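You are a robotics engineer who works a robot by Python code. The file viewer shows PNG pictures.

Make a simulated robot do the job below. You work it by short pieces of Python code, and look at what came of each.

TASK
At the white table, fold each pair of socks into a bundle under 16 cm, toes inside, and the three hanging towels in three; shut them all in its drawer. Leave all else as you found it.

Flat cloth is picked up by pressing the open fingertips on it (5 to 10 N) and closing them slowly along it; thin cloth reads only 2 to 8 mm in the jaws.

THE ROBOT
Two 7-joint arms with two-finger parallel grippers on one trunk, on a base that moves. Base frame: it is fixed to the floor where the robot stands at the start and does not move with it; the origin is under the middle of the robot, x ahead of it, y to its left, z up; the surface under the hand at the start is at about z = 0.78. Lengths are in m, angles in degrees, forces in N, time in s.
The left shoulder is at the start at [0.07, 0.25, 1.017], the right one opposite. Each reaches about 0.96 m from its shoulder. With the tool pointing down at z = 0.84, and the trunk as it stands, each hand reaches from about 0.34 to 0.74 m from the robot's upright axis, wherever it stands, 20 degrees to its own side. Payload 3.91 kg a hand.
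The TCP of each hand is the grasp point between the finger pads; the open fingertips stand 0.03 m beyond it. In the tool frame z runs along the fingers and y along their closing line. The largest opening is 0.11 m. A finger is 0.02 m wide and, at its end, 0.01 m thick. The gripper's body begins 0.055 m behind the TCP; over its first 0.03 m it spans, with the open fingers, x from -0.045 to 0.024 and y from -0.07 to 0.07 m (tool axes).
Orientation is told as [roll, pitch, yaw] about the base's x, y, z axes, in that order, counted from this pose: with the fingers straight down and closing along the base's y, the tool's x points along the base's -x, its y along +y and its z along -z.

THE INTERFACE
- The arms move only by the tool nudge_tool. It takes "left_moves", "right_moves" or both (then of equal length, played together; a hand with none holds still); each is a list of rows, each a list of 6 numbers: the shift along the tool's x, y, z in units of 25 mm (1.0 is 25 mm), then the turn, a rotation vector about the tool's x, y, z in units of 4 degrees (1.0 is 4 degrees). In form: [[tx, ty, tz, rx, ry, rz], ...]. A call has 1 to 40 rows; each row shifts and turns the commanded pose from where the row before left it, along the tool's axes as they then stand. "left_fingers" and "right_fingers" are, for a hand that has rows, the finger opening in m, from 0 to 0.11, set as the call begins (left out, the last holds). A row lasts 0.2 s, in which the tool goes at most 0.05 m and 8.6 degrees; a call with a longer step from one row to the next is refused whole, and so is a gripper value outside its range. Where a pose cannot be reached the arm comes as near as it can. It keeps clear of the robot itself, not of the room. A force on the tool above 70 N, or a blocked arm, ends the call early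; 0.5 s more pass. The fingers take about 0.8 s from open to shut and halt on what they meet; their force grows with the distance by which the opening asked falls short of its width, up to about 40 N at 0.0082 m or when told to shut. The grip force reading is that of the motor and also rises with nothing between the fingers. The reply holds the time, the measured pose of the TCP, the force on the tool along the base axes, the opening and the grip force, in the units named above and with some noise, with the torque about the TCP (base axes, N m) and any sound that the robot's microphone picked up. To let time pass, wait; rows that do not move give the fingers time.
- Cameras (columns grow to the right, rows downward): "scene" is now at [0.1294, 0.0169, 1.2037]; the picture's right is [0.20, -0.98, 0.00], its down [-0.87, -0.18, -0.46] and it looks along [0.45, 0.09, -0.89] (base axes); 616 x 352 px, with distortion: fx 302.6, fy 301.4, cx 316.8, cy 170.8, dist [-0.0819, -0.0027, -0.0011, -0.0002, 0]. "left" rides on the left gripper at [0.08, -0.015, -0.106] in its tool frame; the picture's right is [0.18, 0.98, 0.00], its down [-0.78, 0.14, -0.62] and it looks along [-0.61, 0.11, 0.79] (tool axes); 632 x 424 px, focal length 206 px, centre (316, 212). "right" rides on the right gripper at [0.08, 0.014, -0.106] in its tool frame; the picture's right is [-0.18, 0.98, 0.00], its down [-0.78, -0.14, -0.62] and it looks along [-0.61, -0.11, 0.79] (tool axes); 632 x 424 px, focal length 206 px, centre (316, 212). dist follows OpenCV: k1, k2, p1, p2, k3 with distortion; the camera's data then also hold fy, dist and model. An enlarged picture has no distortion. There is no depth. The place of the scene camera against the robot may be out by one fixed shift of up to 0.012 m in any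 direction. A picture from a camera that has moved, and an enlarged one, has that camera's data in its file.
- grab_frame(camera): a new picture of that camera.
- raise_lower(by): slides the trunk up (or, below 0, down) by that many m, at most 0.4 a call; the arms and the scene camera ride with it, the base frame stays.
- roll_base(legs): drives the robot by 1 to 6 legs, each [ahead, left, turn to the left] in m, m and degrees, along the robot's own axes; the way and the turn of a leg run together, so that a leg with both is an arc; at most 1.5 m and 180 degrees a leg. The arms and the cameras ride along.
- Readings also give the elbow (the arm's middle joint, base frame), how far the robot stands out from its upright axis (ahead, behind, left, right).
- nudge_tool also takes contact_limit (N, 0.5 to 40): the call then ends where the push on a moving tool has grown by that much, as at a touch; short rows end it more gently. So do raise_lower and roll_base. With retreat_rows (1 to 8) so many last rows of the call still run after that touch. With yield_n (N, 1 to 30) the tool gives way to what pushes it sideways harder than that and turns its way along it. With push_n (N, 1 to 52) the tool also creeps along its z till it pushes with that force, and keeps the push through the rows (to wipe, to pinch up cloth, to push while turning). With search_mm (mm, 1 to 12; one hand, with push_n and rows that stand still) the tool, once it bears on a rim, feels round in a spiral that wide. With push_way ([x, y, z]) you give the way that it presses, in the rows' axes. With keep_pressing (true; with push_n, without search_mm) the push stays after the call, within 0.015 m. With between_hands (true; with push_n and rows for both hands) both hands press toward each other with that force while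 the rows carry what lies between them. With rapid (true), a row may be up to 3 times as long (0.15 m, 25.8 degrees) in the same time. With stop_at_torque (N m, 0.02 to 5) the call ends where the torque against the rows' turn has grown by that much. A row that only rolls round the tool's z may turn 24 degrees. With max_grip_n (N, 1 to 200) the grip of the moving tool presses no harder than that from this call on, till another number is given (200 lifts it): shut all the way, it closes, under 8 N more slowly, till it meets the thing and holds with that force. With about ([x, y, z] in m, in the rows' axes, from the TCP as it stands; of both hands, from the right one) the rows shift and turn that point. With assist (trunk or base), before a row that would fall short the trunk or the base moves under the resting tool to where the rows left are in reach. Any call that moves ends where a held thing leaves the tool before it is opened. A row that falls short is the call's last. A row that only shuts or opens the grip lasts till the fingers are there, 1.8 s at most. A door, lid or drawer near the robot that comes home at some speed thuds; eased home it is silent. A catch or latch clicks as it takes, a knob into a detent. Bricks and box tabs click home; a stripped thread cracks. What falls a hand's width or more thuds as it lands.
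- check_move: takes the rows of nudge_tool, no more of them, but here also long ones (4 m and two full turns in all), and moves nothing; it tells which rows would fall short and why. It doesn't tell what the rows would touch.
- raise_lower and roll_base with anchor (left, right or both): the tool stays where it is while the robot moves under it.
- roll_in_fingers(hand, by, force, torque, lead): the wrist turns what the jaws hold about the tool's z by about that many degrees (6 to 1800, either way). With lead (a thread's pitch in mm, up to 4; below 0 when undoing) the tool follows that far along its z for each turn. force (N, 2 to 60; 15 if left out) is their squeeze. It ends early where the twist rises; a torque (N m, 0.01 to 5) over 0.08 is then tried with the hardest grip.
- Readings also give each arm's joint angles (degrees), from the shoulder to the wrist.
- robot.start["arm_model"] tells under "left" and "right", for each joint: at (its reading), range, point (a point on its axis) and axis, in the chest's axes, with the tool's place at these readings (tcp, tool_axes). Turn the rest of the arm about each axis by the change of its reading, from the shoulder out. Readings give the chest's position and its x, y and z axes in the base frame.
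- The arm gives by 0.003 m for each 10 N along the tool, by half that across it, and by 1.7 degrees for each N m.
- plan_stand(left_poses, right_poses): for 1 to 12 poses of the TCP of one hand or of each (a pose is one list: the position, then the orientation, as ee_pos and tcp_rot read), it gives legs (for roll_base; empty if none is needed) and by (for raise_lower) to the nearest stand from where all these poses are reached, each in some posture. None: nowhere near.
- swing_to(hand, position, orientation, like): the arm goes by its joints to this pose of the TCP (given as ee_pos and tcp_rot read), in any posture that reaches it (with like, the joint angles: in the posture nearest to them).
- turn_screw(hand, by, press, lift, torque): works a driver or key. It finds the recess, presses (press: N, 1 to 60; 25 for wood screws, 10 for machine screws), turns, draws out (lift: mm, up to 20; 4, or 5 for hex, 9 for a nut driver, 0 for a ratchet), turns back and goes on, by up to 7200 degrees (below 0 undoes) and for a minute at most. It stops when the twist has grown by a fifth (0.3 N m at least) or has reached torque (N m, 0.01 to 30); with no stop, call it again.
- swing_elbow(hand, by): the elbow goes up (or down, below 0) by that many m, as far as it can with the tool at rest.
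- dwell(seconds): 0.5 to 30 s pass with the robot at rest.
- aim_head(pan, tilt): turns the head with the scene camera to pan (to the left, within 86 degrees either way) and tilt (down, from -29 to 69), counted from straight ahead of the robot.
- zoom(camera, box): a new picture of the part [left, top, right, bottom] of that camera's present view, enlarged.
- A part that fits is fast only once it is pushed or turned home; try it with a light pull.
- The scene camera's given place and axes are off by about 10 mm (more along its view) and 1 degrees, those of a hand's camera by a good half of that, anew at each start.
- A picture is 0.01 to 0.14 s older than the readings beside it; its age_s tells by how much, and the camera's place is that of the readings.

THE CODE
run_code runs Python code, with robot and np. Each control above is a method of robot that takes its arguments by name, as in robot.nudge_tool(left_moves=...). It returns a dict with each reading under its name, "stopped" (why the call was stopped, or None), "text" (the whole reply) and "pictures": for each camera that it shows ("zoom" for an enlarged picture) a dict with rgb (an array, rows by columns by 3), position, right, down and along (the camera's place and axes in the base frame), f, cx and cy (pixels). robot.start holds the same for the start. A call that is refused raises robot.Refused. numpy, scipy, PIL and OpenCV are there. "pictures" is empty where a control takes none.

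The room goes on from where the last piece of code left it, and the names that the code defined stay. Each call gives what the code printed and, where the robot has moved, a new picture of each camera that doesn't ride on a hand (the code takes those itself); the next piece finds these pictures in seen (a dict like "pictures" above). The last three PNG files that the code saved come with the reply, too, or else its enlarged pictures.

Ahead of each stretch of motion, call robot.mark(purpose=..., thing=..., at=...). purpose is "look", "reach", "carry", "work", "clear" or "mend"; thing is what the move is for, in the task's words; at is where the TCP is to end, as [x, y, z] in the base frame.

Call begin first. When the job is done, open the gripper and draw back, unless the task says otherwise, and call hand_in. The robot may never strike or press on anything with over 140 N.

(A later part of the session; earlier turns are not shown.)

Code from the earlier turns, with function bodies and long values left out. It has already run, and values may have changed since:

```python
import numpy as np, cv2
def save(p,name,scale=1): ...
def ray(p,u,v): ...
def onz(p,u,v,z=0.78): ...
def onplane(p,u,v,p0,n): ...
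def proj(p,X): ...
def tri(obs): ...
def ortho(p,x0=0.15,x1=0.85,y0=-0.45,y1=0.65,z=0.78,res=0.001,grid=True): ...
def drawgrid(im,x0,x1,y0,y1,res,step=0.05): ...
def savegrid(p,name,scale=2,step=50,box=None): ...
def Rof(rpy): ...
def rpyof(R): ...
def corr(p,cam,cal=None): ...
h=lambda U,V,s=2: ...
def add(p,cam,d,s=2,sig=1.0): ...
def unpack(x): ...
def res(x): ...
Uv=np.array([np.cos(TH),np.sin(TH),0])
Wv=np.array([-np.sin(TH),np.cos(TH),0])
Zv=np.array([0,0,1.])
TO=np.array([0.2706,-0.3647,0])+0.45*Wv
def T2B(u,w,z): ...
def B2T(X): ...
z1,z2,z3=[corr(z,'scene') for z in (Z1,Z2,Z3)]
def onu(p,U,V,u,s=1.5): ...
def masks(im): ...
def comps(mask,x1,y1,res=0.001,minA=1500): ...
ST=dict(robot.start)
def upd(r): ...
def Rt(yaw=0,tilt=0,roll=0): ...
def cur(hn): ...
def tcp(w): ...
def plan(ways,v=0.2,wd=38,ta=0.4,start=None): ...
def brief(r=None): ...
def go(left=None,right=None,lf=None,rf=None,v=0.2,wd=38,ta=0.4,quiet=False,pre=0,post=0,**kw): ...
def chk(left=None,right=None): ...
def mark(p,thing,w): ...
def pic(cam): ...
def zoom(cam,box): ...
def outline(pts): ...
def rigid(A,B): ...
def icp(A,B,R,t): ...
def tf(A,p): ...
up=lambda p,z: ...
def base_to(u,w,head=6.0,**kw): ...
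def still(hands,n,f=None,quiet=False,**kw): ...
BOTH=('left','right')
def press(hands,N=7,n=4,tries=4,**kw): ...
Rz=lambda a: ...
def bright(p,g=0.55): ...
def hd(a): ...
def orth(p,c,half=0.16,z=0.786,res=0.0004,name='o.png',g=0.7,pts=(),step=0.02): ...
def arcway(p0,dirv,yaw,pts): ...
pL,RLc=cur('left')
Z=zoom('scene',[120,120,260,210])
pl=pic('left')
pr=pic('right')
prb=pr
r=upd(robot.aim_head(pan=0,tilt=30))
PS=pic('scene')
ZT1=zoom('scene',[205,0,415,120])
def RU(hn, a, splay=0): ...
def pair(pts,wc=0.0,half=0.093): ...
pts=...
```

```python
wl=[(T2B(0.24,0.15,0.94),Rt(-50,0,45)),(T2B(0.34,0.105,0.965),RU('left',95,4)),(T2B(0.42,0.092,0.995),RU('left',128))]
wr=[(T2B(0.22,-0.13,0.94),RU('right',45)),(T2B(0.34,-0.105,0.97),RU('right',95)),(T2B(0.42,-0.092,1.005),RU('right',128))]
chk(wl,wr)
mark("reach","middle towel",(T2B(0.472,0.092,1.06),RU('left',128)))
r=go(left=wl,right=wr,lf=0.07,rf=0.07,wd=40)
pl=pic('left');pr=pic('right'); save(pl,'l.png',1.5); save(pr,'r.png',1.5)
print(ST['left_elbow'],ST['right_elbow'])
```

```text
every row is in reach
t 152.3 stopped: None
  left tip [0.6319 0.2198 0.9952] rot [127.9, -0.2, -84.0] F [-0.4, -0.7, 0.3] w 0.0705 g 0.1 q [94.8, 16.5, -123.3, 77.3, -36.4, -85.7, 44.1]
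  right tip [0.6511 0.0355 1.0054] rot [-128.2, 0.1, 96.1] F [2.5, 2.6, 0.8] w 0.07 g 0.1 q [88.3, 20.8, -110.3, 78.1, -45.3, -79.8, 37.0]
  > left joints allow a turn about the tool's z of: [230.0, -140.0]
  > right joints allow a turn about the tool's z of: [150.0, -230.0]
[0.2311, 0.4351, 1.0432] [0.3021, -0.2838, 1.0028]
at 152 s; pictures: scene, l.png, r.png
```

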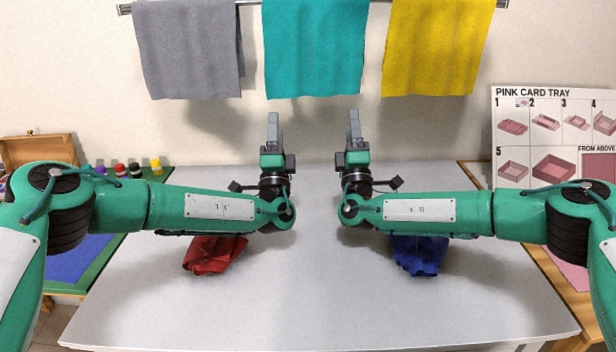

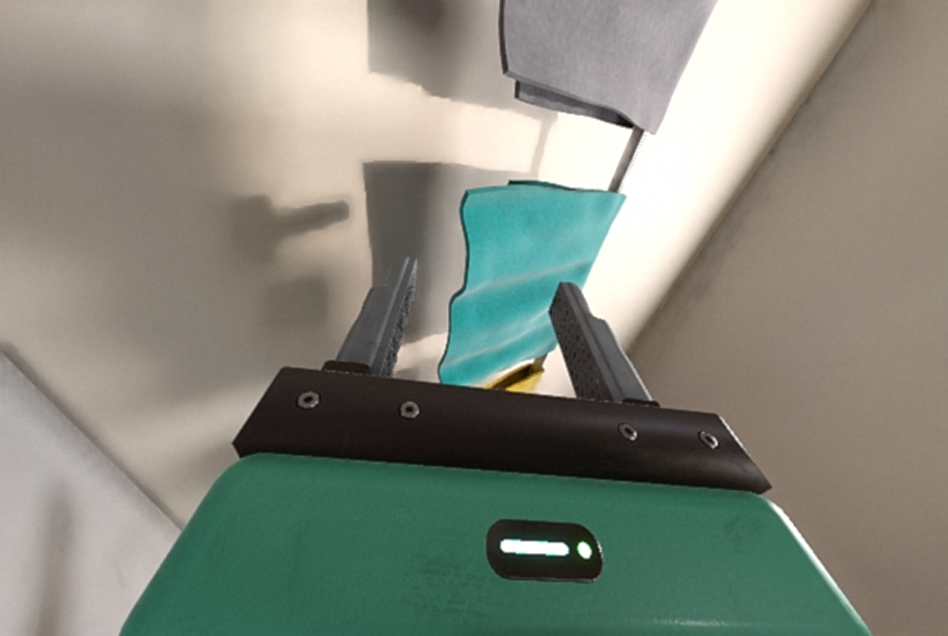

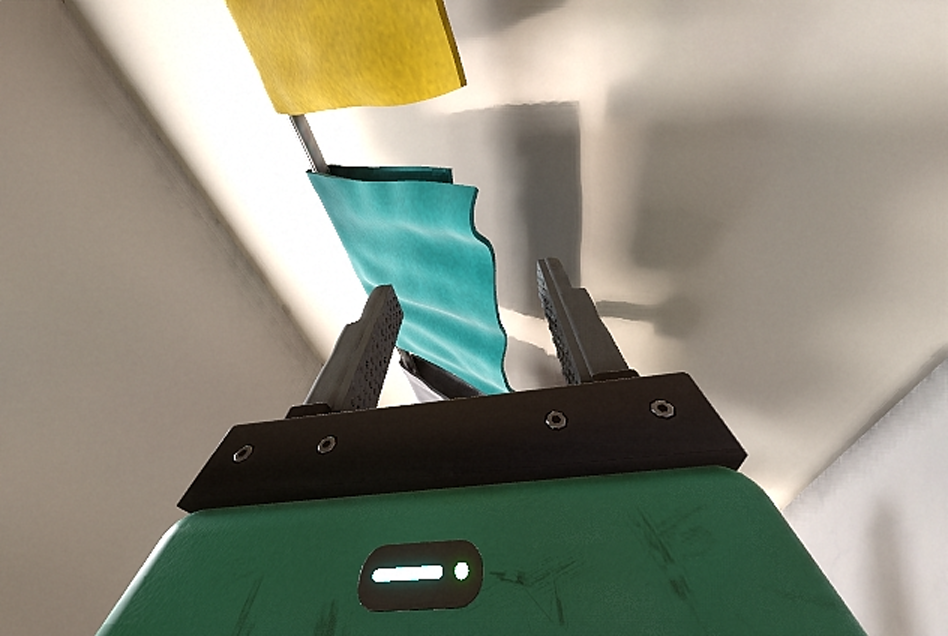

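```python
for nm,obs in (('tealL',[(ZT1,288,444),(z2,254,489),(pl,467,191)]),('tealR',[(ZT1,671,414),(z2,645,469),(pr,477,187)]),('tealBackR',[(ZT1,684,345),(pr,452,168)]),('greyR',[(ZT1,177,435),(pl,504,73)]),('greyBackR',[(ZT1,192,346),(pl,517,97)]),('yelL',[(ZT1,762,431),(pr,465,85)])):
    Xw,e=tri([(o[0],*h(o[1],o[2],1.5)) for o in obs]); print(nm,B2T(Xw),np.round(e,4))
print(B2T(cur('left')[0]),B2T(cur('right')[0]))
# hem profile near the grips (z taken from corners)
for nm,p,qs,z in(('L',pl,[(467,191),(463,212),(465,240),(468,268)],1.036),('R',pr,[(477,187),(473,205),(473,228),(490,243),(495,265)],1.047)):
    print(nm,[B2T(onz(p,*h(*q,1.5),z)).round(3) for q in qs])
print('top',B2T(onplane(pl,*h(626,195,1.5),T2B(0,0.10,0),Wv)),B2T(onplane(pr,*h(307,172,1.5),T2B(0,-0.123,0),Wv)))
```

```text
tealL [0.4869 0.1155 1.0299] [0.0022 0.0018 0.0027]
tealR [ 0.4862 -0.1153  1.0436] [0.0022 0.0025 0.0042]
tealBackR [ 0.5045 -0.1236  1.0799] [0.0025 0.0025]
greyR [0.4821 0.1789 1.0392] [0.002 0.002]
greyBackR [0.5123 0.1695 1.0829] [0.0019 0.0019]
yelL [ 0.4797 -0.1689  1.035 ] [0.0027 0.0027]
[0.4205 0.0936 0.9952] [ 0.4203 -0.0917  1.0054]
L [array([0.493, 0.116, 1.036]), array([0.494, 0.101, 1.036]), array([0.487, 0.083, 1.036]), array([0.478, 0.065, 1.036])]
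R [array([ 0.489, -0.118,  1.047]), array([ 0.482, -0.109,  1.047]), array([ 0.477, -0.096,  1.047]), array([ 0.492, -0.078,  1.047]), array([ 0.494, -0.058,  1.047])]
top [0.5023 0.1    1.2879] [ 0.5092 -0.123   1.3207]
at 152 s; pictures: none, as the robot has not moved
```

```python
gl=T2B(0.493,0.095,1.060); gr=T2B(0.484,-0.095,1.072)
mark("reach","middle towel",(gl,RU('left',128)))
r=go(left=[(gl+T2B(-0.025,0,-0.028)-TO,RU('left',128)),(gl,RU('left',128))],right=[(gr+T2B(-0.025,0,-0.028)-TO,RU('right',128)),(gr,RU('right',128))],v=0.10,quiet=True)
Za=zoom('left',[200,90,440,260]); Zb=zoom('right',[200,90,440,260])
mark("work","middle towel",(gl,RU('left',128)))
r=still(BOTH,6,f=0.0,max_grip_n=20)
Zc=zoom('left',[200,90,440,260]); Zd=zoom('right',[200,90,440,260])
save(np.vstack([np.hstack([Za['rgb'],Zb['rgb']]),np.hstack([Zc['rgb'],Zd['rgb']])]),'r.png',1)
```

```text
t 158.1 stopped: None
  left tip [0.7044 0.2286 1.0595] rot [128.0, 0.3, -84.0] F [-0.3, -0.4, 0.4] w 0.003 g 20.9 q [97.2, 12.0, -121.2, 61.6, -34.3, -72.4, 48.1]
  right tip [0.7149 0.0386 1.072 ] rot [-127.8, -0.2, 95.8] F [2.4, 2.9, 0.7] w 0.0033 g 21.3 q [92.3, 16.7, -107.5, 65.4, -42.1, -68.9, 40.0]
  > left joints allow a turn about the tool's z of: [230.0, -140.0]
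  > right joints allow a turn about the tool's z of: [140.0, -230.0]
at 158 s; pictures: scene, r.png
```

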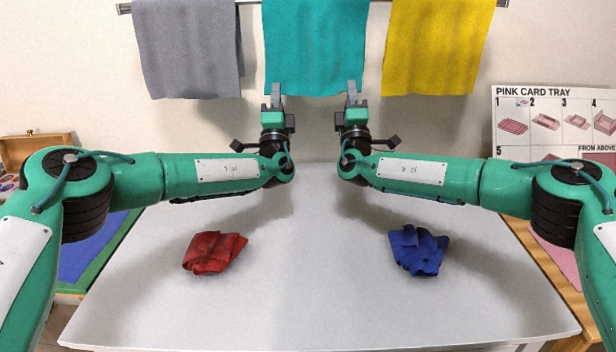

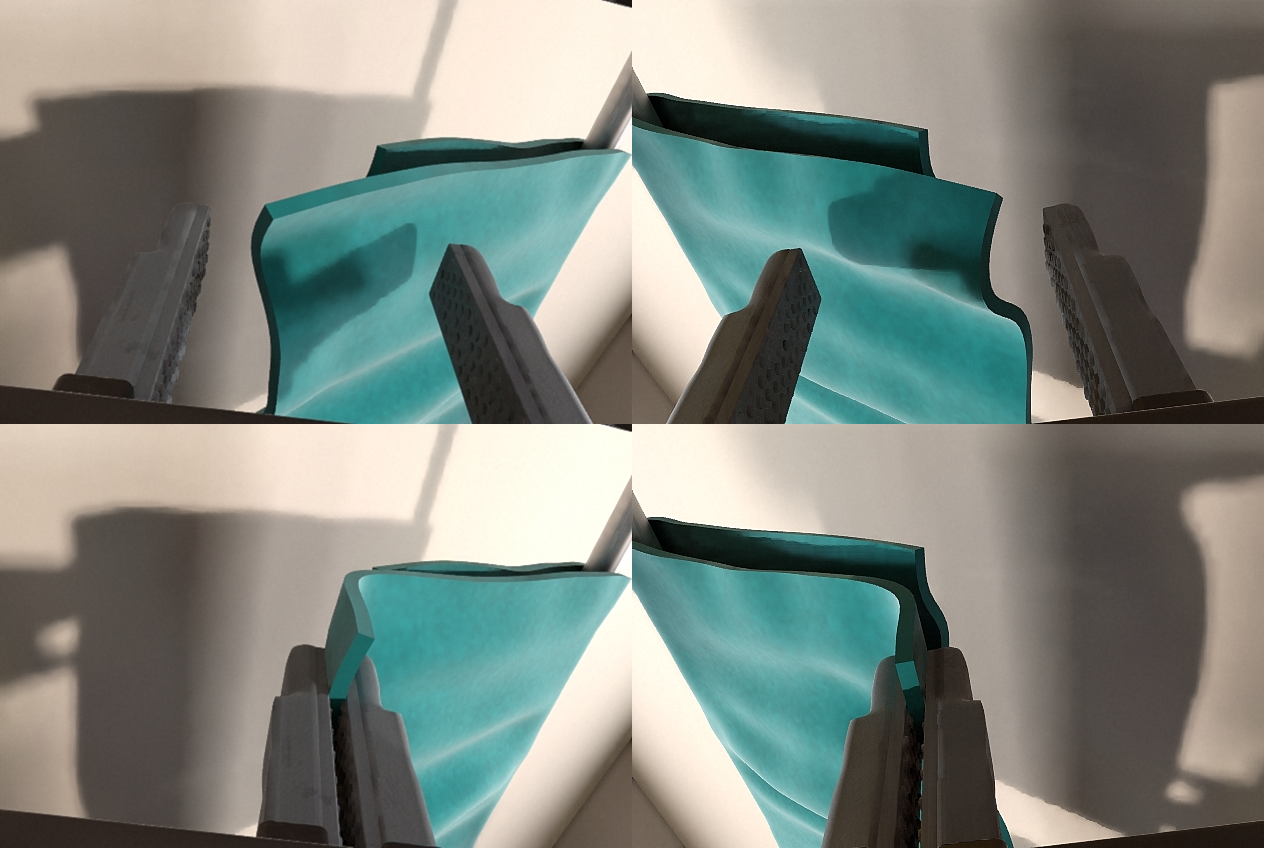

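```python
pts=[(0.44,1.085,122),(0.36,1.12,108),(0.26,1.19,85),(0.15,1.26,62)]
W_=pair(pts,0.0,0.097)
W_['left'][0]=(T2B(0.445,0.096,1.08),RU('left',122)); W_['right'][0]=(T2B(0.44,-0.096,1.088),RU('right',122))
chk(**W_)
mark("carry","middle towel",W_['left'][-1])
r=go(**W_,v=0.14,wd=30)
PS=pic('scene'); save(PS,'s.png',2)
pl=pic('left');pr=pic('right'); save(np.hstack([pl['rgb'],pr['rgb']]),'r.png',1)
```

```text
every row is in reach
t 162.2 stopped: None
  left tip [0.3617 0.1951 1.2595] rot [62.1, 0.0, -83.8] F [-0.3, -0.3, -0.3] w 0.003 g 21.5 q [143.1, 32.8, -94.3, 109.7, 79.5, -83.9, -12.2]
  right tip [0.3823 0.002  1.2607] rot [-61.9, 0.3, 96.3] F [2.0, 2.1, -0.3] w 0.0033 g 21.0 q [131.0, 32.7, -79.5, 109.7, 72.9, -94.7, -15.7]
  > left joints allow a turn about the tool's z of: [160.0, -190.0]
  > right joints allow a turn about the tool's z of: [190.0, -160.0]
at 165 s; pictures: scene, s.png, r.png
```

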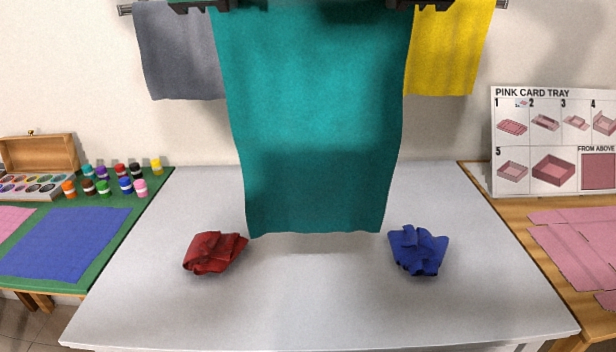

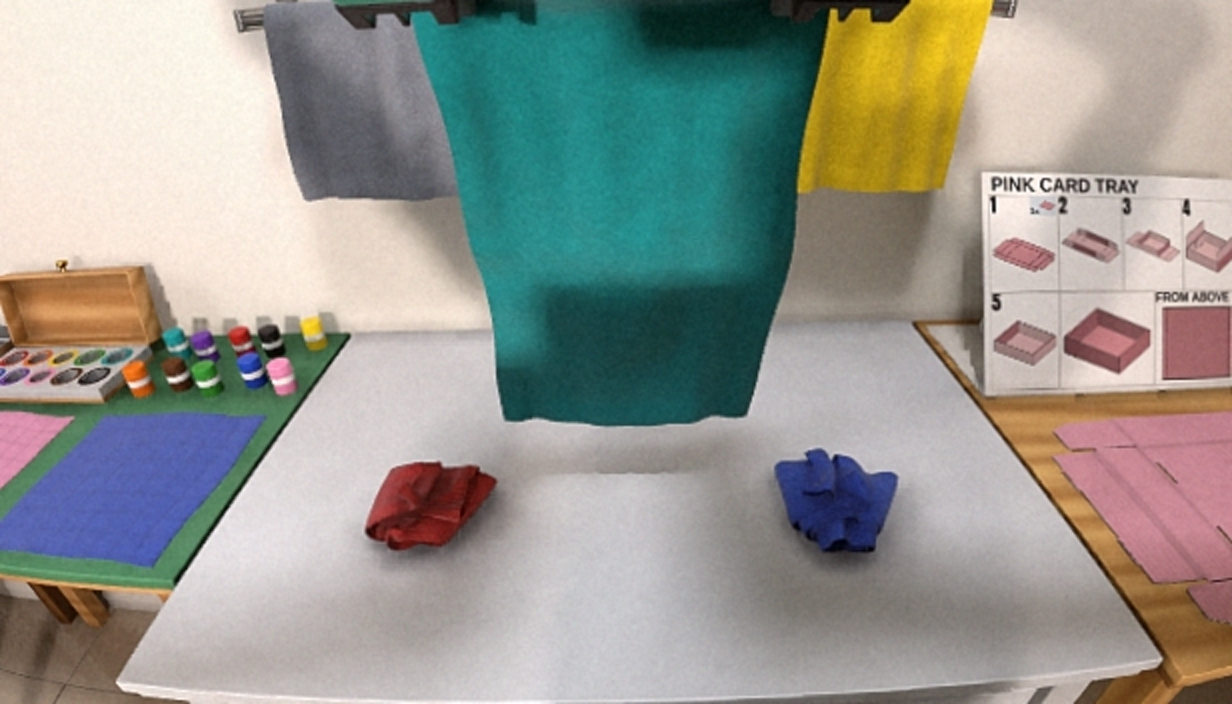

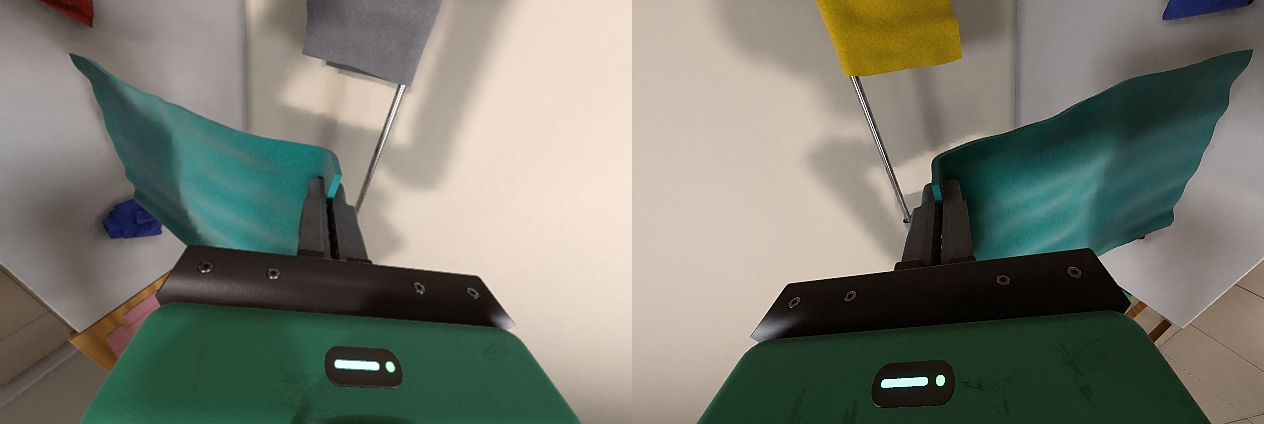

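```python
PS=pic('scene'); pl=pic('left');pr=pic('right')
def cmask(im,col):
    f=np.asarray(im).astype(float)+1; R_,G_,B_=f[...,0],f[...,1],f[...,2]
    if col=='teal': return (G_>1.5*R_)&(B_>0.82*G_)&(B_<1.25*G_)
    if col=='yellow': return (R_>2.2*B_)&(G_>1.9*B_)&(G_>0.72*R_)
save(PS,'s.png',2); save(np.hstack([pl['rgb'],pr['rgb']]),'r.png',1)
for nm,obs in (('L',[(PS,*h(504,420)),(pl,70,53)]),('R',[(PS,*h(747,416)),(pr,1252-632,49)])):
    Xw,e=tri(obs); print(nm,B2T(Xw),np.round(e,4))
print(B2T(cur('left')[0]),B2T(cur('right')[0]))
```

```text
L [0.1583 0.122  0.9373] [0.0131 0.0131]
R [ 0.1183 -0.1112  0.9624] [0.0245 0.0245]
[0.1491 0.0972 1.2595] [ 0.1494 -0.097   1.2607]
at 169 s; pictures: s.png, r.png
```

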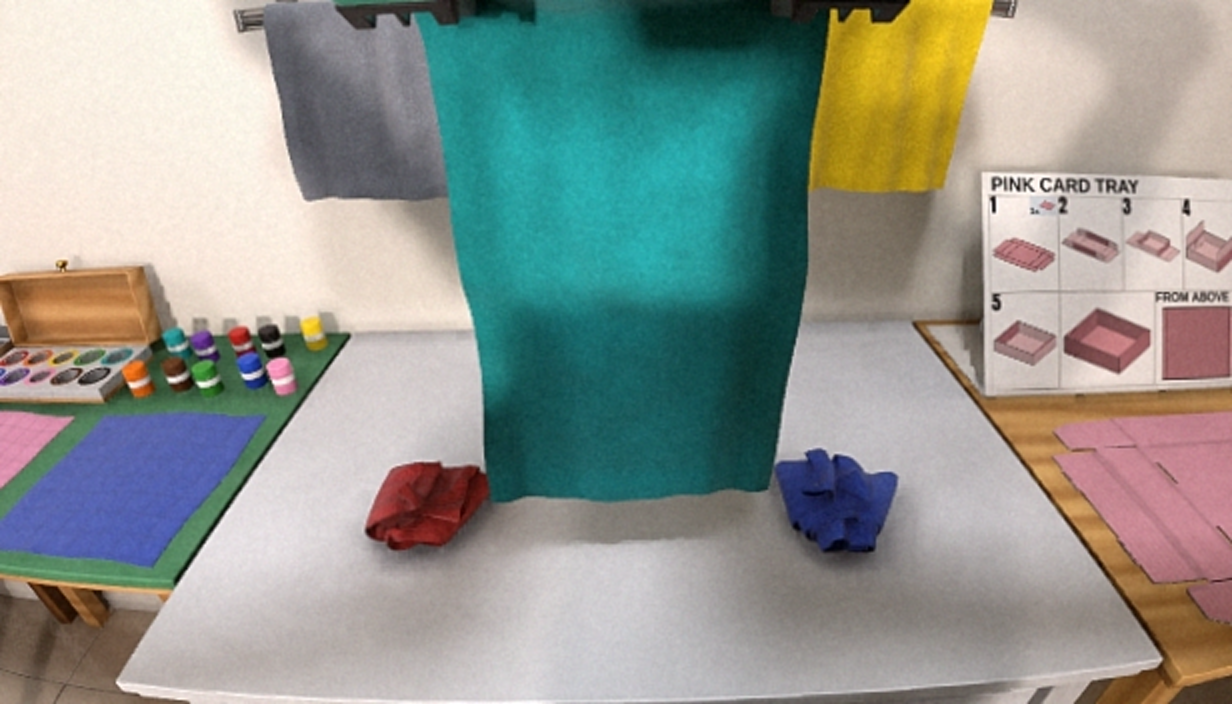

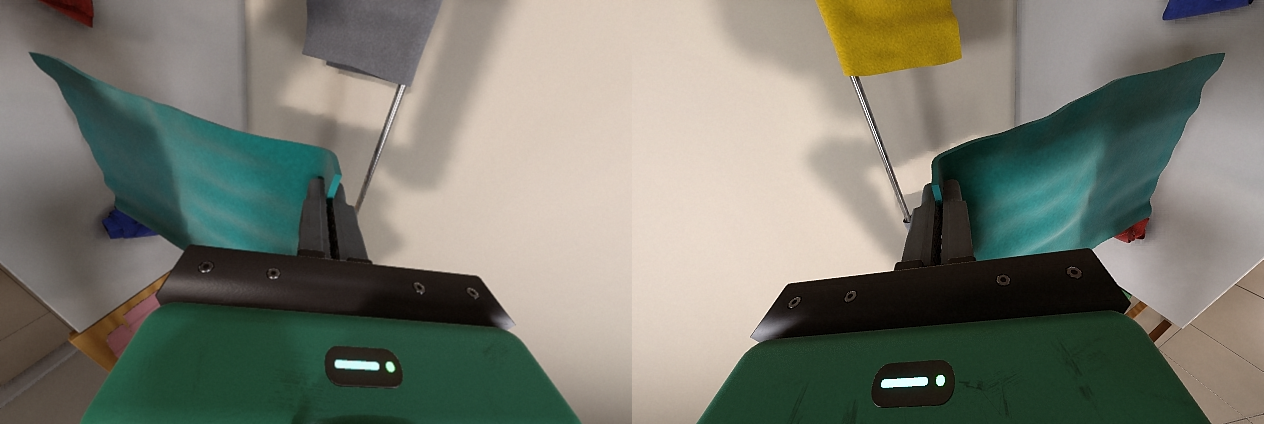

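```python
import time
def bottom_corners(p,col,box):
    M=cmask(p['rgb'],col).astype(np.uint8); mm=np.zeros_like(M); x0,y0,x1,y1=box; mm[y0:y1,x0:x1]=M[y0:y1,x0:x1]
    mm=cv2.morphologyEx(mm,cv2.MORPH_OPEN,np.ones((3,3)))
    n,lab,st,_=cv2.connectedComponentsWithStats(mm); k=1+np.argmax(st[1:,4]); v,u=np.nonzero(lab==k)
    i=np.argmax(v-0.6*u); j=np.argmax(v+0.6*u); return (u[i]-0.5,v[i]+0.5),(u[j]+0.5,v[j]+0.5)
for i in range(8):
    p=pic('scene'); a_,b_=bottom_corners(p,'teal',(200,120,420,340))
    print(ST['clock'],a_,b_,[ (z,B2T(onz(p,*a_,z))[:2].round(3),B2T(onz(p,*b_,z))[:2].round(3)) for z in (0.84,0.86)])
```

```text
162.2 (np.float64(246.5), np.float64(247.5)) (np.float64(382.5), np.float64(243.5)) [(0.84, array([0.175, 0.136]), array([ 0.177, -0.126])), (0.86, array([0.155, 0.13 ]), array([ 0.157, -0.12 ]))]
162.2 (np.float64(247.5), np.float64(247.5)) (np.float64(382.5), np.float64(243.5)) [(0.84, array([0.175, 0.134]), array([ 0.177, -0.126])), (0.86, array([0.155, 0.128]), array([ 0.157, -0.12 ]))]
162.2 (np.float64(246.5), np.float64(247.5)) (np.float64(382.5), np.float64(243.5)) [(0.84, array([0.175, 0.136]), array([ 0.177, -0.126])), (0.86, array([0.155, 0.13 ]), array([ 0.157, -0.12 ]))]
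162.2 (np.float64(246.5), np.float64(247.5)) (np.float64(382.5), np.float64(243.5)) [(0.84, array([0.175, 0.136]), array([ 0.177, -0.126])), (0.86, array([0.155, 0.13 ]), array([ 0.157, -0.12 ]))]
162.2 (np.float64(247.5), np.float64(247.5)) (np.float64(382.5), np.float64(243.5)) [(0.84, array([0.175, 0.134]), array([ 0.177, -0.126])), (0.86, array([0.155, 0.128]), array([ 0.157, -0.12 ]))]
162.2 (np.float64(246.5), np.float64(247.5)) (np.float64(382.5), np.float64(243.5)) [(0.84, array([0.175, 0.136]), array([ 0.177, -0.126])), (0.86, array([0.155, 0.13 ]), array([ 0.157, -0.12 ]))]
162.2 (np.float64(246.5), np.float64(247.5)) (np.float64(382.5), np.float64(243.5)) [(0.84, array([0.175, 0.136]), array([ 0.177, -0.126])), (0.86, array([0.155, 0.13 ]), array([ 0.157, -0.12 ]))]
162.2 (np.float64(246.5), np.float64(247.5)) (np.float64(382.5), np.float64(243.5)) [(0.84, array([0.175, 0.136]), array([ 0.177, -0.126])), (0.86, array([0.155, 0.13 ]), array([ 0.157, -0.12 ]))]
at 169 s; pictures: none, as the robot has not moved
```

```python
pts=[(0.30,1.245,52),(0.37,1.215,44),(0.35,1.18,38),(0.21,1.045,18),(0.085,0.93,2)]
W_=pair(pts,0.004,0.097)
chk(**W_)
r=go(**W_,v=0.13,wd=30,ta=0.8)
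PS=pic('scene'); save(PS,'s.png',2)
pl=pic('left');pr=pic('right'); save(np.hstack([bright(pl,.8),bright(pr,.8)]),'r.png',1)
```

```text
every row is in reach
t 175.5 stopped: None
  left tip [0.297  0.1916 0.9305] rot [2.1, 0.0, -84.0] F [-0.3, -0.7, -0.4] w 0.003 g 20.5 q [115.8, 33.6, -99.7, 112.8, 109.4, -85.9, -13.4]
  right tip [0.3181 0.0012 0.9295] rot [-2.3, -0.1, 95.6] F [0.1, 0.5, -0.2] w 0.0032 g 20.9 q [104.0, 33.2, -85.8, 112.6, 102.9, -95.8, -9.1]
  > left joints allow a turn about the tool's z of: [160.0, -210.0]
  > right joints allow a turn about the tool's z of: [210.0, -160.0]
at 176 s; pictures: scene, s.png, r.png
```

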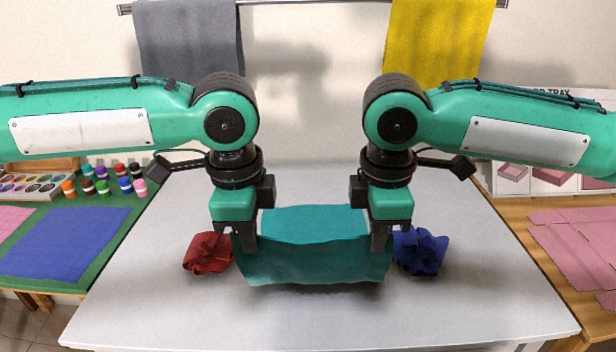

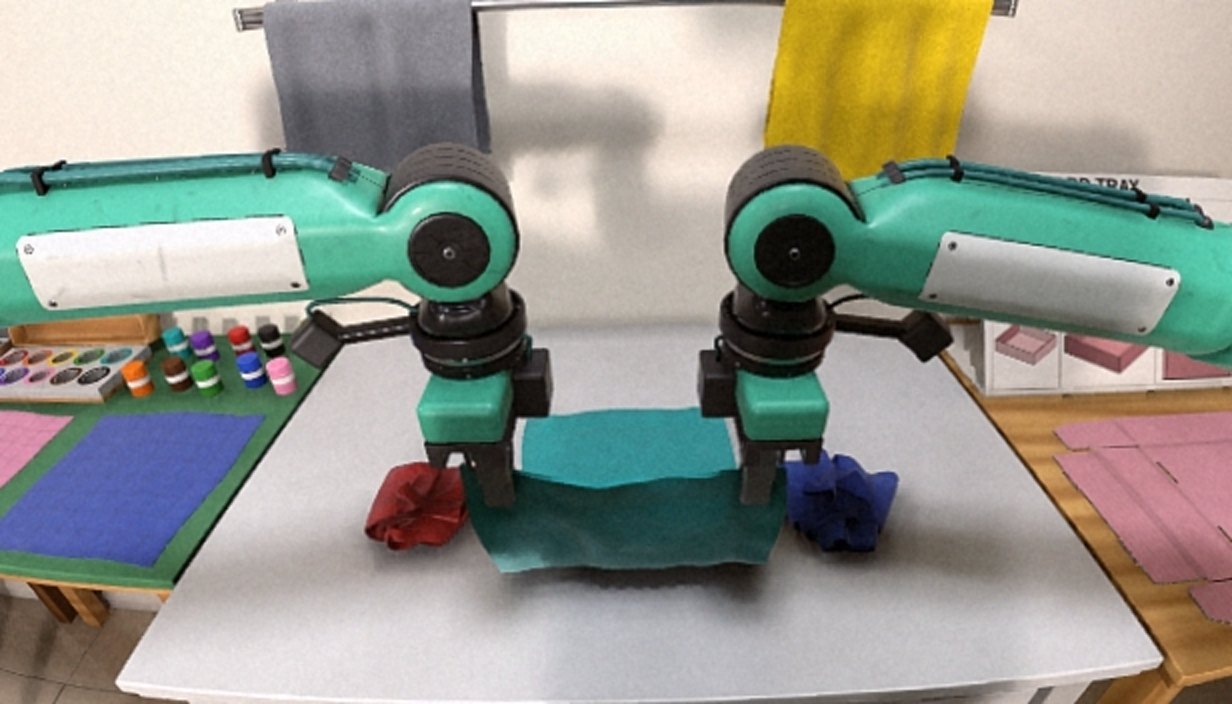

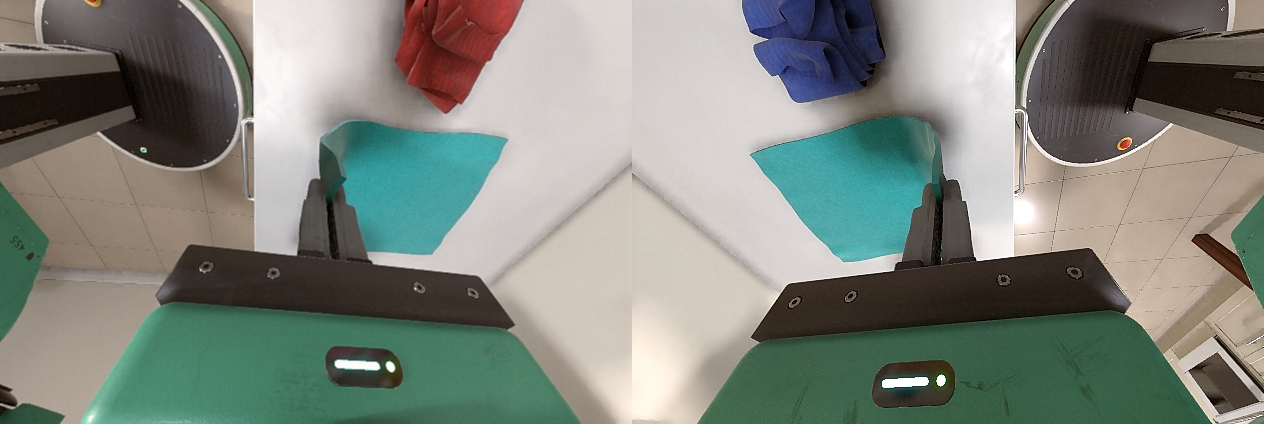

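```python
def orthT(p,u0,u1,w0,w1,z=0.786,res=0.0005,name='o.png',g=0.8,pts=(),step=0.02):
    us=np.arange(u1,u0,-res); ws=np.arange(w1,w0,-res); Wg,Ug=np.meshgrid(ws,us)
    Wd=TO+Ug.reshape(-1,1)*Uv+Wg.reshape(-1,1)*Wv+z*Zv
    uv=proj(p,Wd); D=Wd-np.array(p['position']); uv[(D@np.array(p['along']))/np.linalg.norm(D,axis=1)<0.45]=-10
    im=cv2.remap(np.asarray(p['rgb']).astype(np.uint8),uv[:,0].reshape(Ug.shape).astype(np.float32),uv[:,1].reshape(Ug.shape).astype(np.float32),cv2.INTER_CUBIC)
    im=(255*(im/255.)**g).astype(np.uint8); im=drawgrid(im,u0,u1,w0,w1,res,step)
    for q in pts: cv2.circle(im,(int((w1-q[1])/res),int((u1-q[0])/res)),5,(255,0,0),2)
    if name: save(im,name)
    return im
PLh,PRh=pl,pr
a_=orthT(pl,0.0,0.42,-0.16,0.18,name=None,res=0.0007); b_=orthT(pr,0.0,0.42,-0.16,0.18,name=None,res=0.0007); c_=orthT(zoom('scene',[220,180,410,300]),0.0,0.42,-0.16,0.18,name=None,res=0.0007)
save(np.hstack([a_,b_,c_]),'o.png')
print(B2T(cur('left')[0]),B2T(cur('right')[0]))
```

```text
[0.0844 0.1005 0.9305] [ 0.0855 -0.0911  0.9295]
at 176 s; pictures: o.png
```

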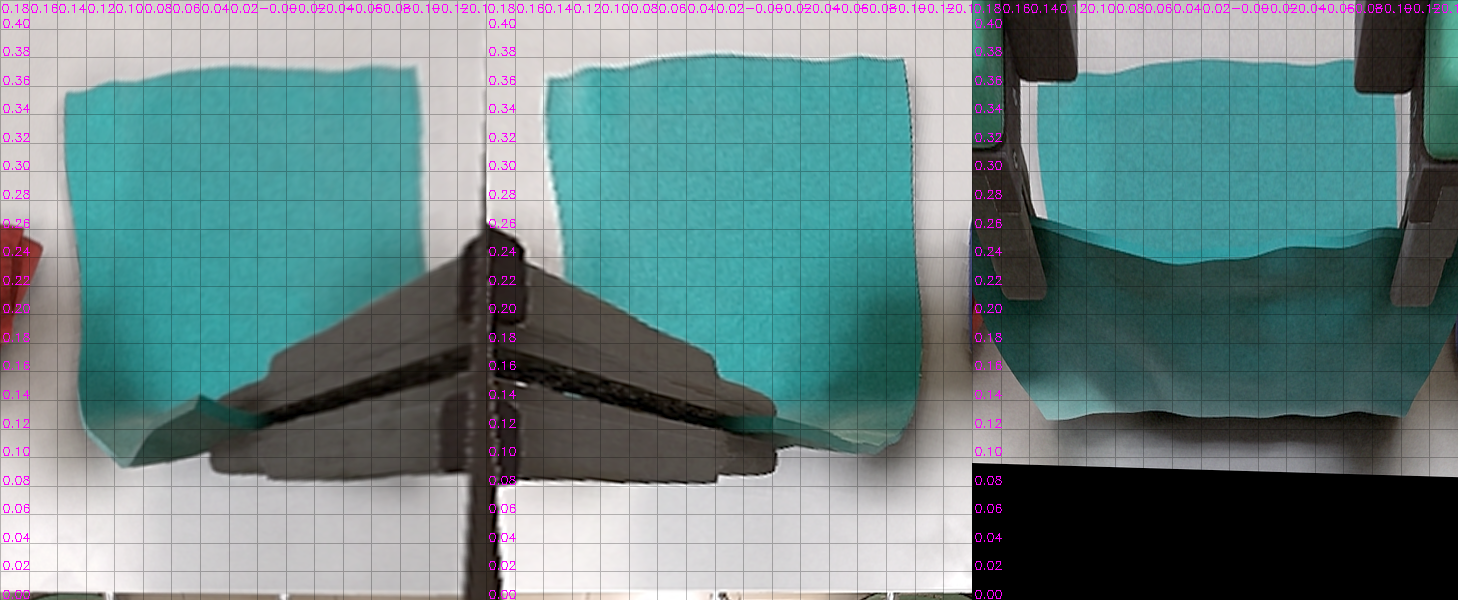

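```python
pts=[(0.080,0.905,-2),(0.102,0.892,-9),(0.143,0.864,-20),(0.182,0.826,-31),(0.198,0.803,-36)]
W_=pair(pts,0.003,0.098)
chk(**W_)
mark("work","middle towel",W_['left'][-1])
r=go(**W_,v=0.10,wd=30)
Z=zoom('scene',[220,170,410,320]); save(bright(Z,.8),'s.png',1.5)
pl=pic('left');pr=pic('right'); save(np.hstack([bright(pl,.8),bright(pr,.8)]),'r.png',1)
a_=orthT(pl,0.0,0.42,-0.16,0.18,name=None,res=0.0007,z=0.79); b_=orthT(pr,0.0,0.42,-0.16,0.18,name=None,res=0.0007,z=0.79); c_=orthT(Z,0.0,0.42,-0.16,0.18,name=None,res=0.0007,z=0.79)
save(np.hstack([a_,b_,c_]),'o.png')
```

```text
every row is in reach
t 179.0 stopped: None
  left tip [0.4099 0.2033 0.8028] rot [-35.9, -0.2, -84.0] F [-0.2, -0.5, -0.2] w 0.003 g 21.0 q [94.4, 15.6, -105.0, 61.4, 125.5, -105.6, -44.7]
  right tip [0.4305 0.0096 0.8029] rot [36.0, -0.4, 96.1] F [-0.5, -0.7, 0.2] w 0.0032 g 20.8 q [91.8, 16.2, -99.7, 61.5, 121.8, -107.7, -42.8]
  > left joints allow a turn about the tool's z of: [130.0, -230.0]
  > right joints allow a turn about the tool's z of: [230.0, -130.0]
at 179 s; pictures: scene, s.png, r.png, o.png
```

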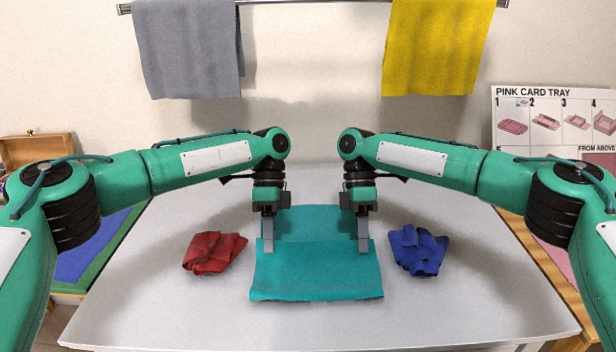

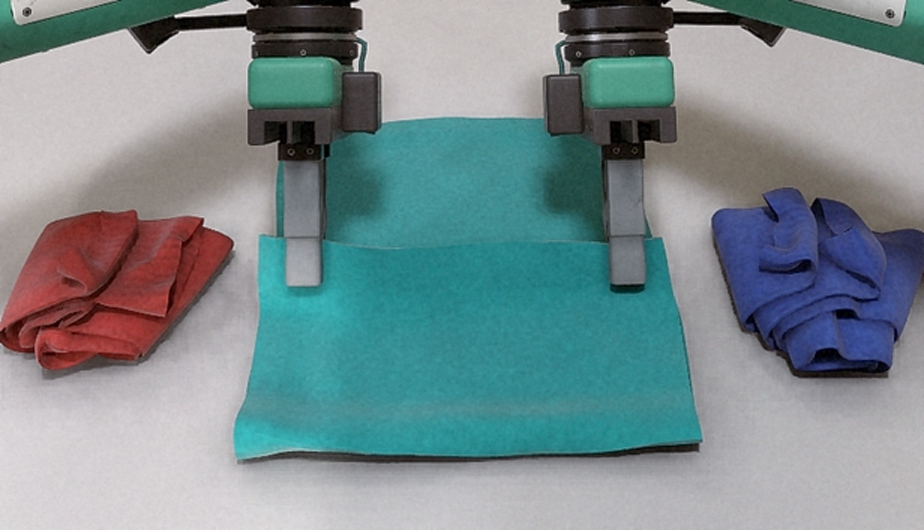

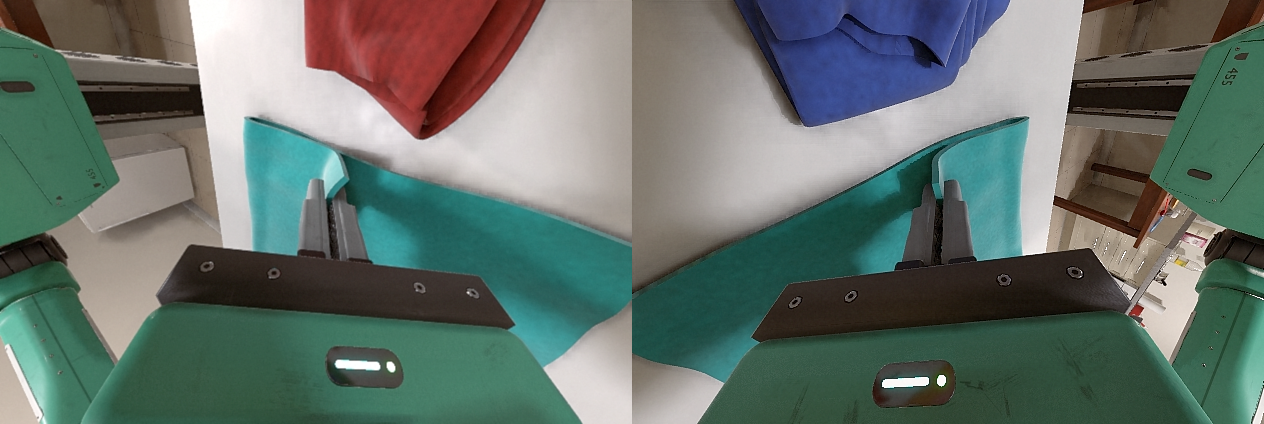

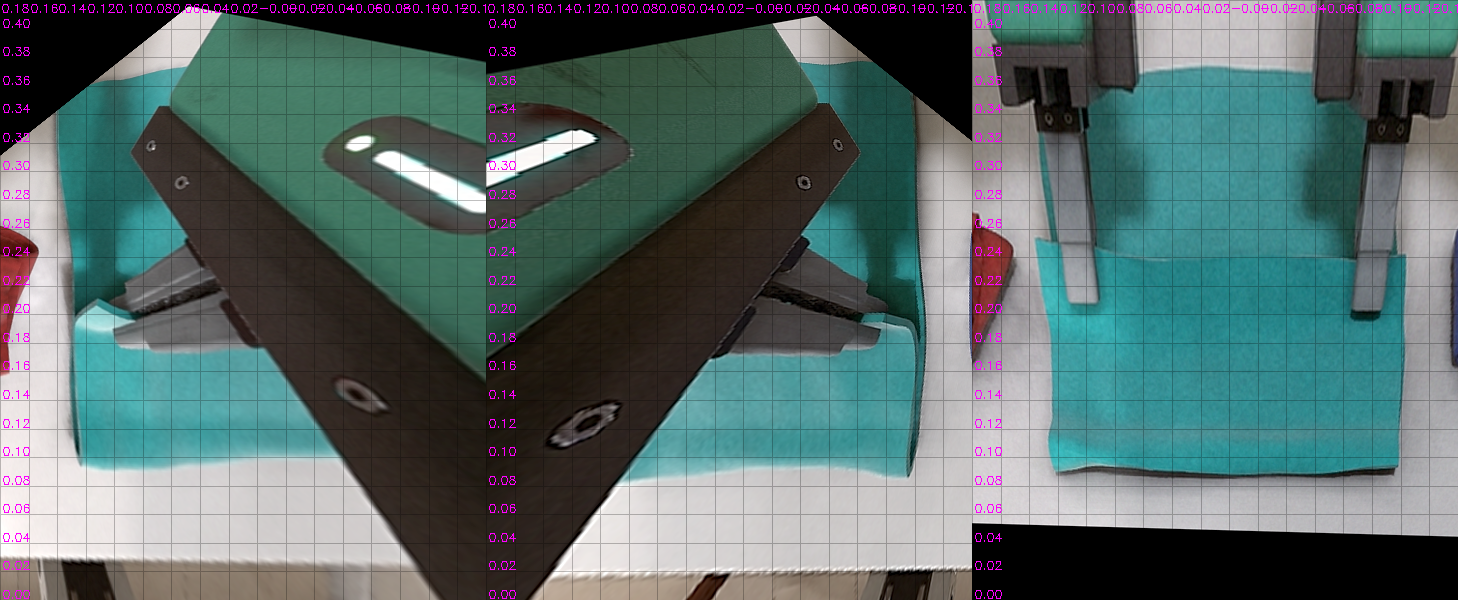

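```python
def back(d):
    return {hn:(cur(hn)[0]-d*cur(hn)[1][:,2],cur(hn)[1]) for hn in BOTH}
mark("clear","middle towel",back(0.03)['left'])
still(BOTH,2,f=0.02,quiet=True)
b_=back(0.028)
gl=T2B(0.362-0.018,0.108,0.781); gr=T2B(0.375-0.018,-0.088,0.785)
mark("reach","middle towel",(gl,RU('left',-3)))
r=go(left=[(b_['left'][0]+0.004*Uv,b_['left'][1]),(gl-0.06*Uv+0.055*Zv,RU('left',-20)),(up(gl,0.02),RU('left',-3))],
     right=[(b_['right'][0]+0.004*Uv,b_['right'][1]),(gr-0.06*Uv+0.055*Zv,RU('right',-20)),(up(gr,0.02),RU('right',-3))],v=0.15)
Z=zoom('scene',[220,170,410,320]); pl=pic('left');pr=pic('right')
save(np.hstack([bright(pl,.8),bright(pr,.8)]),'r.png',1)
pp=[B2T(gl),B2T(gr)]
save(np.hstack([orthT(p,0.04,0.42,-0.16,0.18,name=None,res=0.0007,z=0.787,pts=pp) for p in(pl,pr,Z)]),'o.png')
```

```text
t 181.9 stopped: None
  left tip [0.5545 0.2259 0.8004] rot [-3.1, 0.2, -84.1] F [-0.2, -0.5, -0.1] w 0.02 g 0.1 q [97.9, 12.2, -107.7, 52.6, 107.5, -84.5, -52.4]
  right tip [0.5874 0.0329 0.8044] rot [3.2, 0.2, 96.1] F [0.1, 0.1, 0.1] w 0.0202 g 0.1 q [95.4, 8.9, -102.5, 46.4, 103.5, -87.8, -53.7]
  > left joints allow a turn about the tool's z of: [120.0, -230.0]
  > right joints allow a turn about the tool's z of: [230.0, -110.0]
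at 182 s; pictures: scene, r.png, o.png
```

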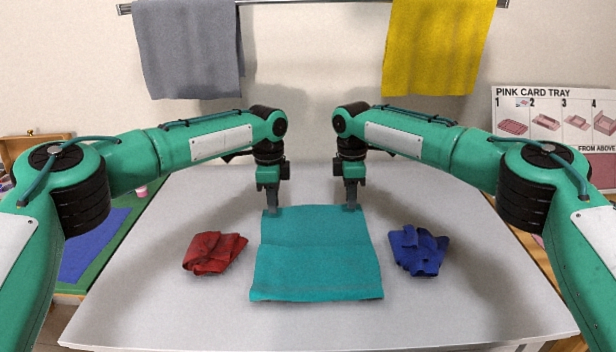

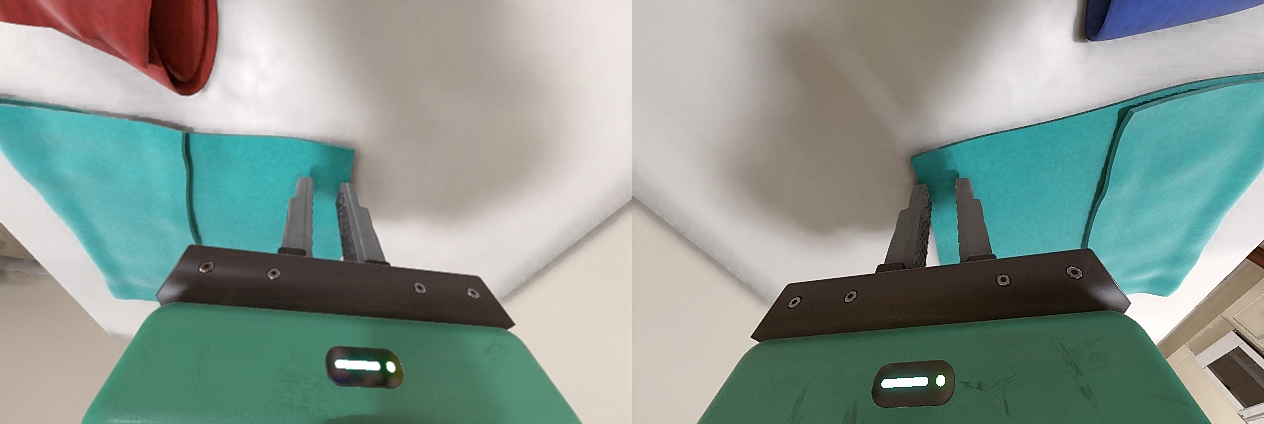

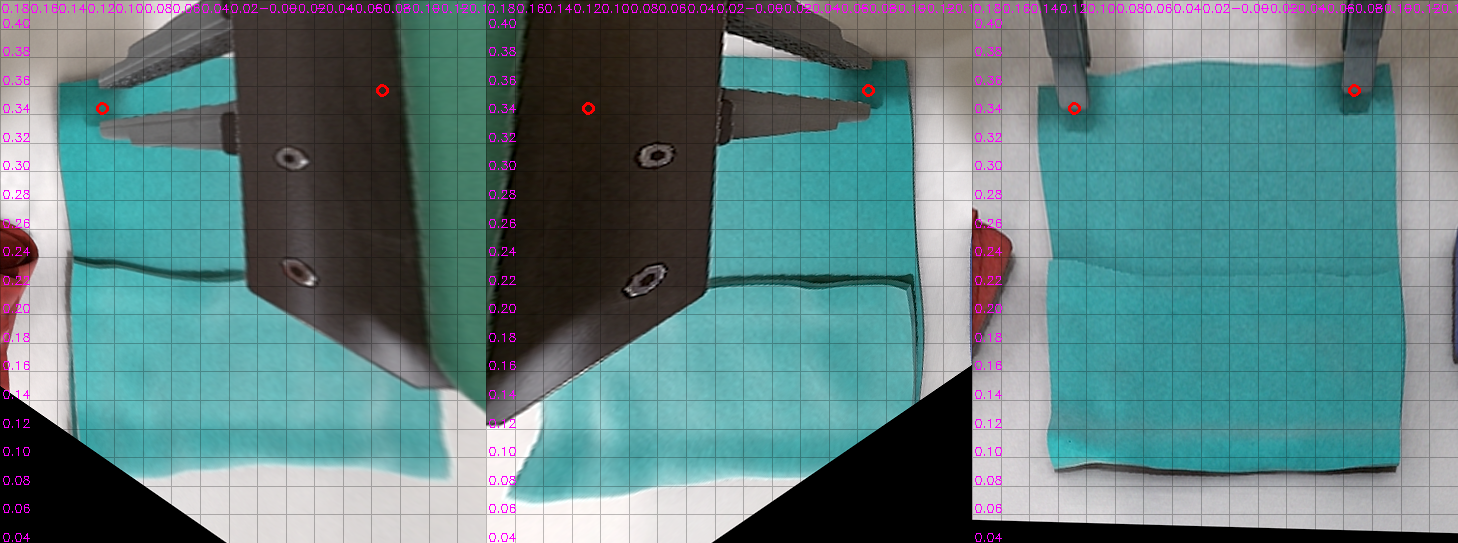

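```python
gl=T2B(0.345,0.108,0.781); gr=T2B(0.359,-0.088,0.785)
mark("work","middle towel",(gl,RU('left',-3)))
r=go(left=[(up(gl,0.005),RU('left',-3))],right=[(up(gr,0.005),RU('right',-3))],lf=0.044,rf=0.044,v=0.05,quiet=True)
ok=press(BOTH)
Za=zoom('left',[220,110,440,250]); Zb=zoom('right',[190,110,410,250])
if ok: r=still(BOTH,5,f=0.0,push_n=7,max_grip_n=20)
Zc=zoom('left',[220,110,440,250]); Zd=zoom('right',[190,110,410,250])
save(np.vstack([np.hstack([Za['rgb'],Zb['rgb']]),np.hstack([Zc['rgb'],Zd['rgb']])]),'r.png',1)
Z=zoom('scene',[220,170,410,320]); orthT(Z,0.04,0.42,-0.16,0.18,z=0.789,pts=[B2T(cur(k)[0]) for k in BOTH]);
```

```text
t 184.2 stopped: None
  left tip [0.5553 0.2261 0.7824] rot [-2.8, -0.4, -84.1] F [-0.7, 0.1, 5.1] w 0.0439 g 0.0 q [96.0, 12.2, -107.3, 52.2, 106.5, -83.0, -52.7]
  right tip [0.5898 0.0331 0.7863] rot [3.2, 0.2, 96.1] F [0.0, -1.6, 8.4] w 0.0441 g 0.1 q [93.6, 8.3, -102.4, 44.8, 102.6, -86.8, -54.5]
  > left joints allow a turn about the tool's z of: [120.0, -230.0]
  > right joints allow a turn about the tool's z of: [230.0, -110.0]
t 187.5 stopped: None
  left tip [0.5551 0.2253 0.7819] rot [-2.9, -0.4, -84.0] F [-0.4, -1.8, 6.7] w 0.0056 g 20.2 q [95.9, 12.2, -107.1, 52.2, 106.3, -83.1, -52.5]
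  right tip [0.5888 0.0333 0.7871] rot [3.1, 0.0, 96.0] F [0.5, 1.6, 7.3] w 0.0057 g 20.5 q [93.6, 8.6, -102.0, 45.4, 102.3, -86.7, -54.0]
  > left joints allow a turn about the tool's z of: [120.0, -230.0]
  > right joints allow a turn about the tool's z of: [230.0, -110.0]
at 188 s; pictures: scene, r.png, o.png
```

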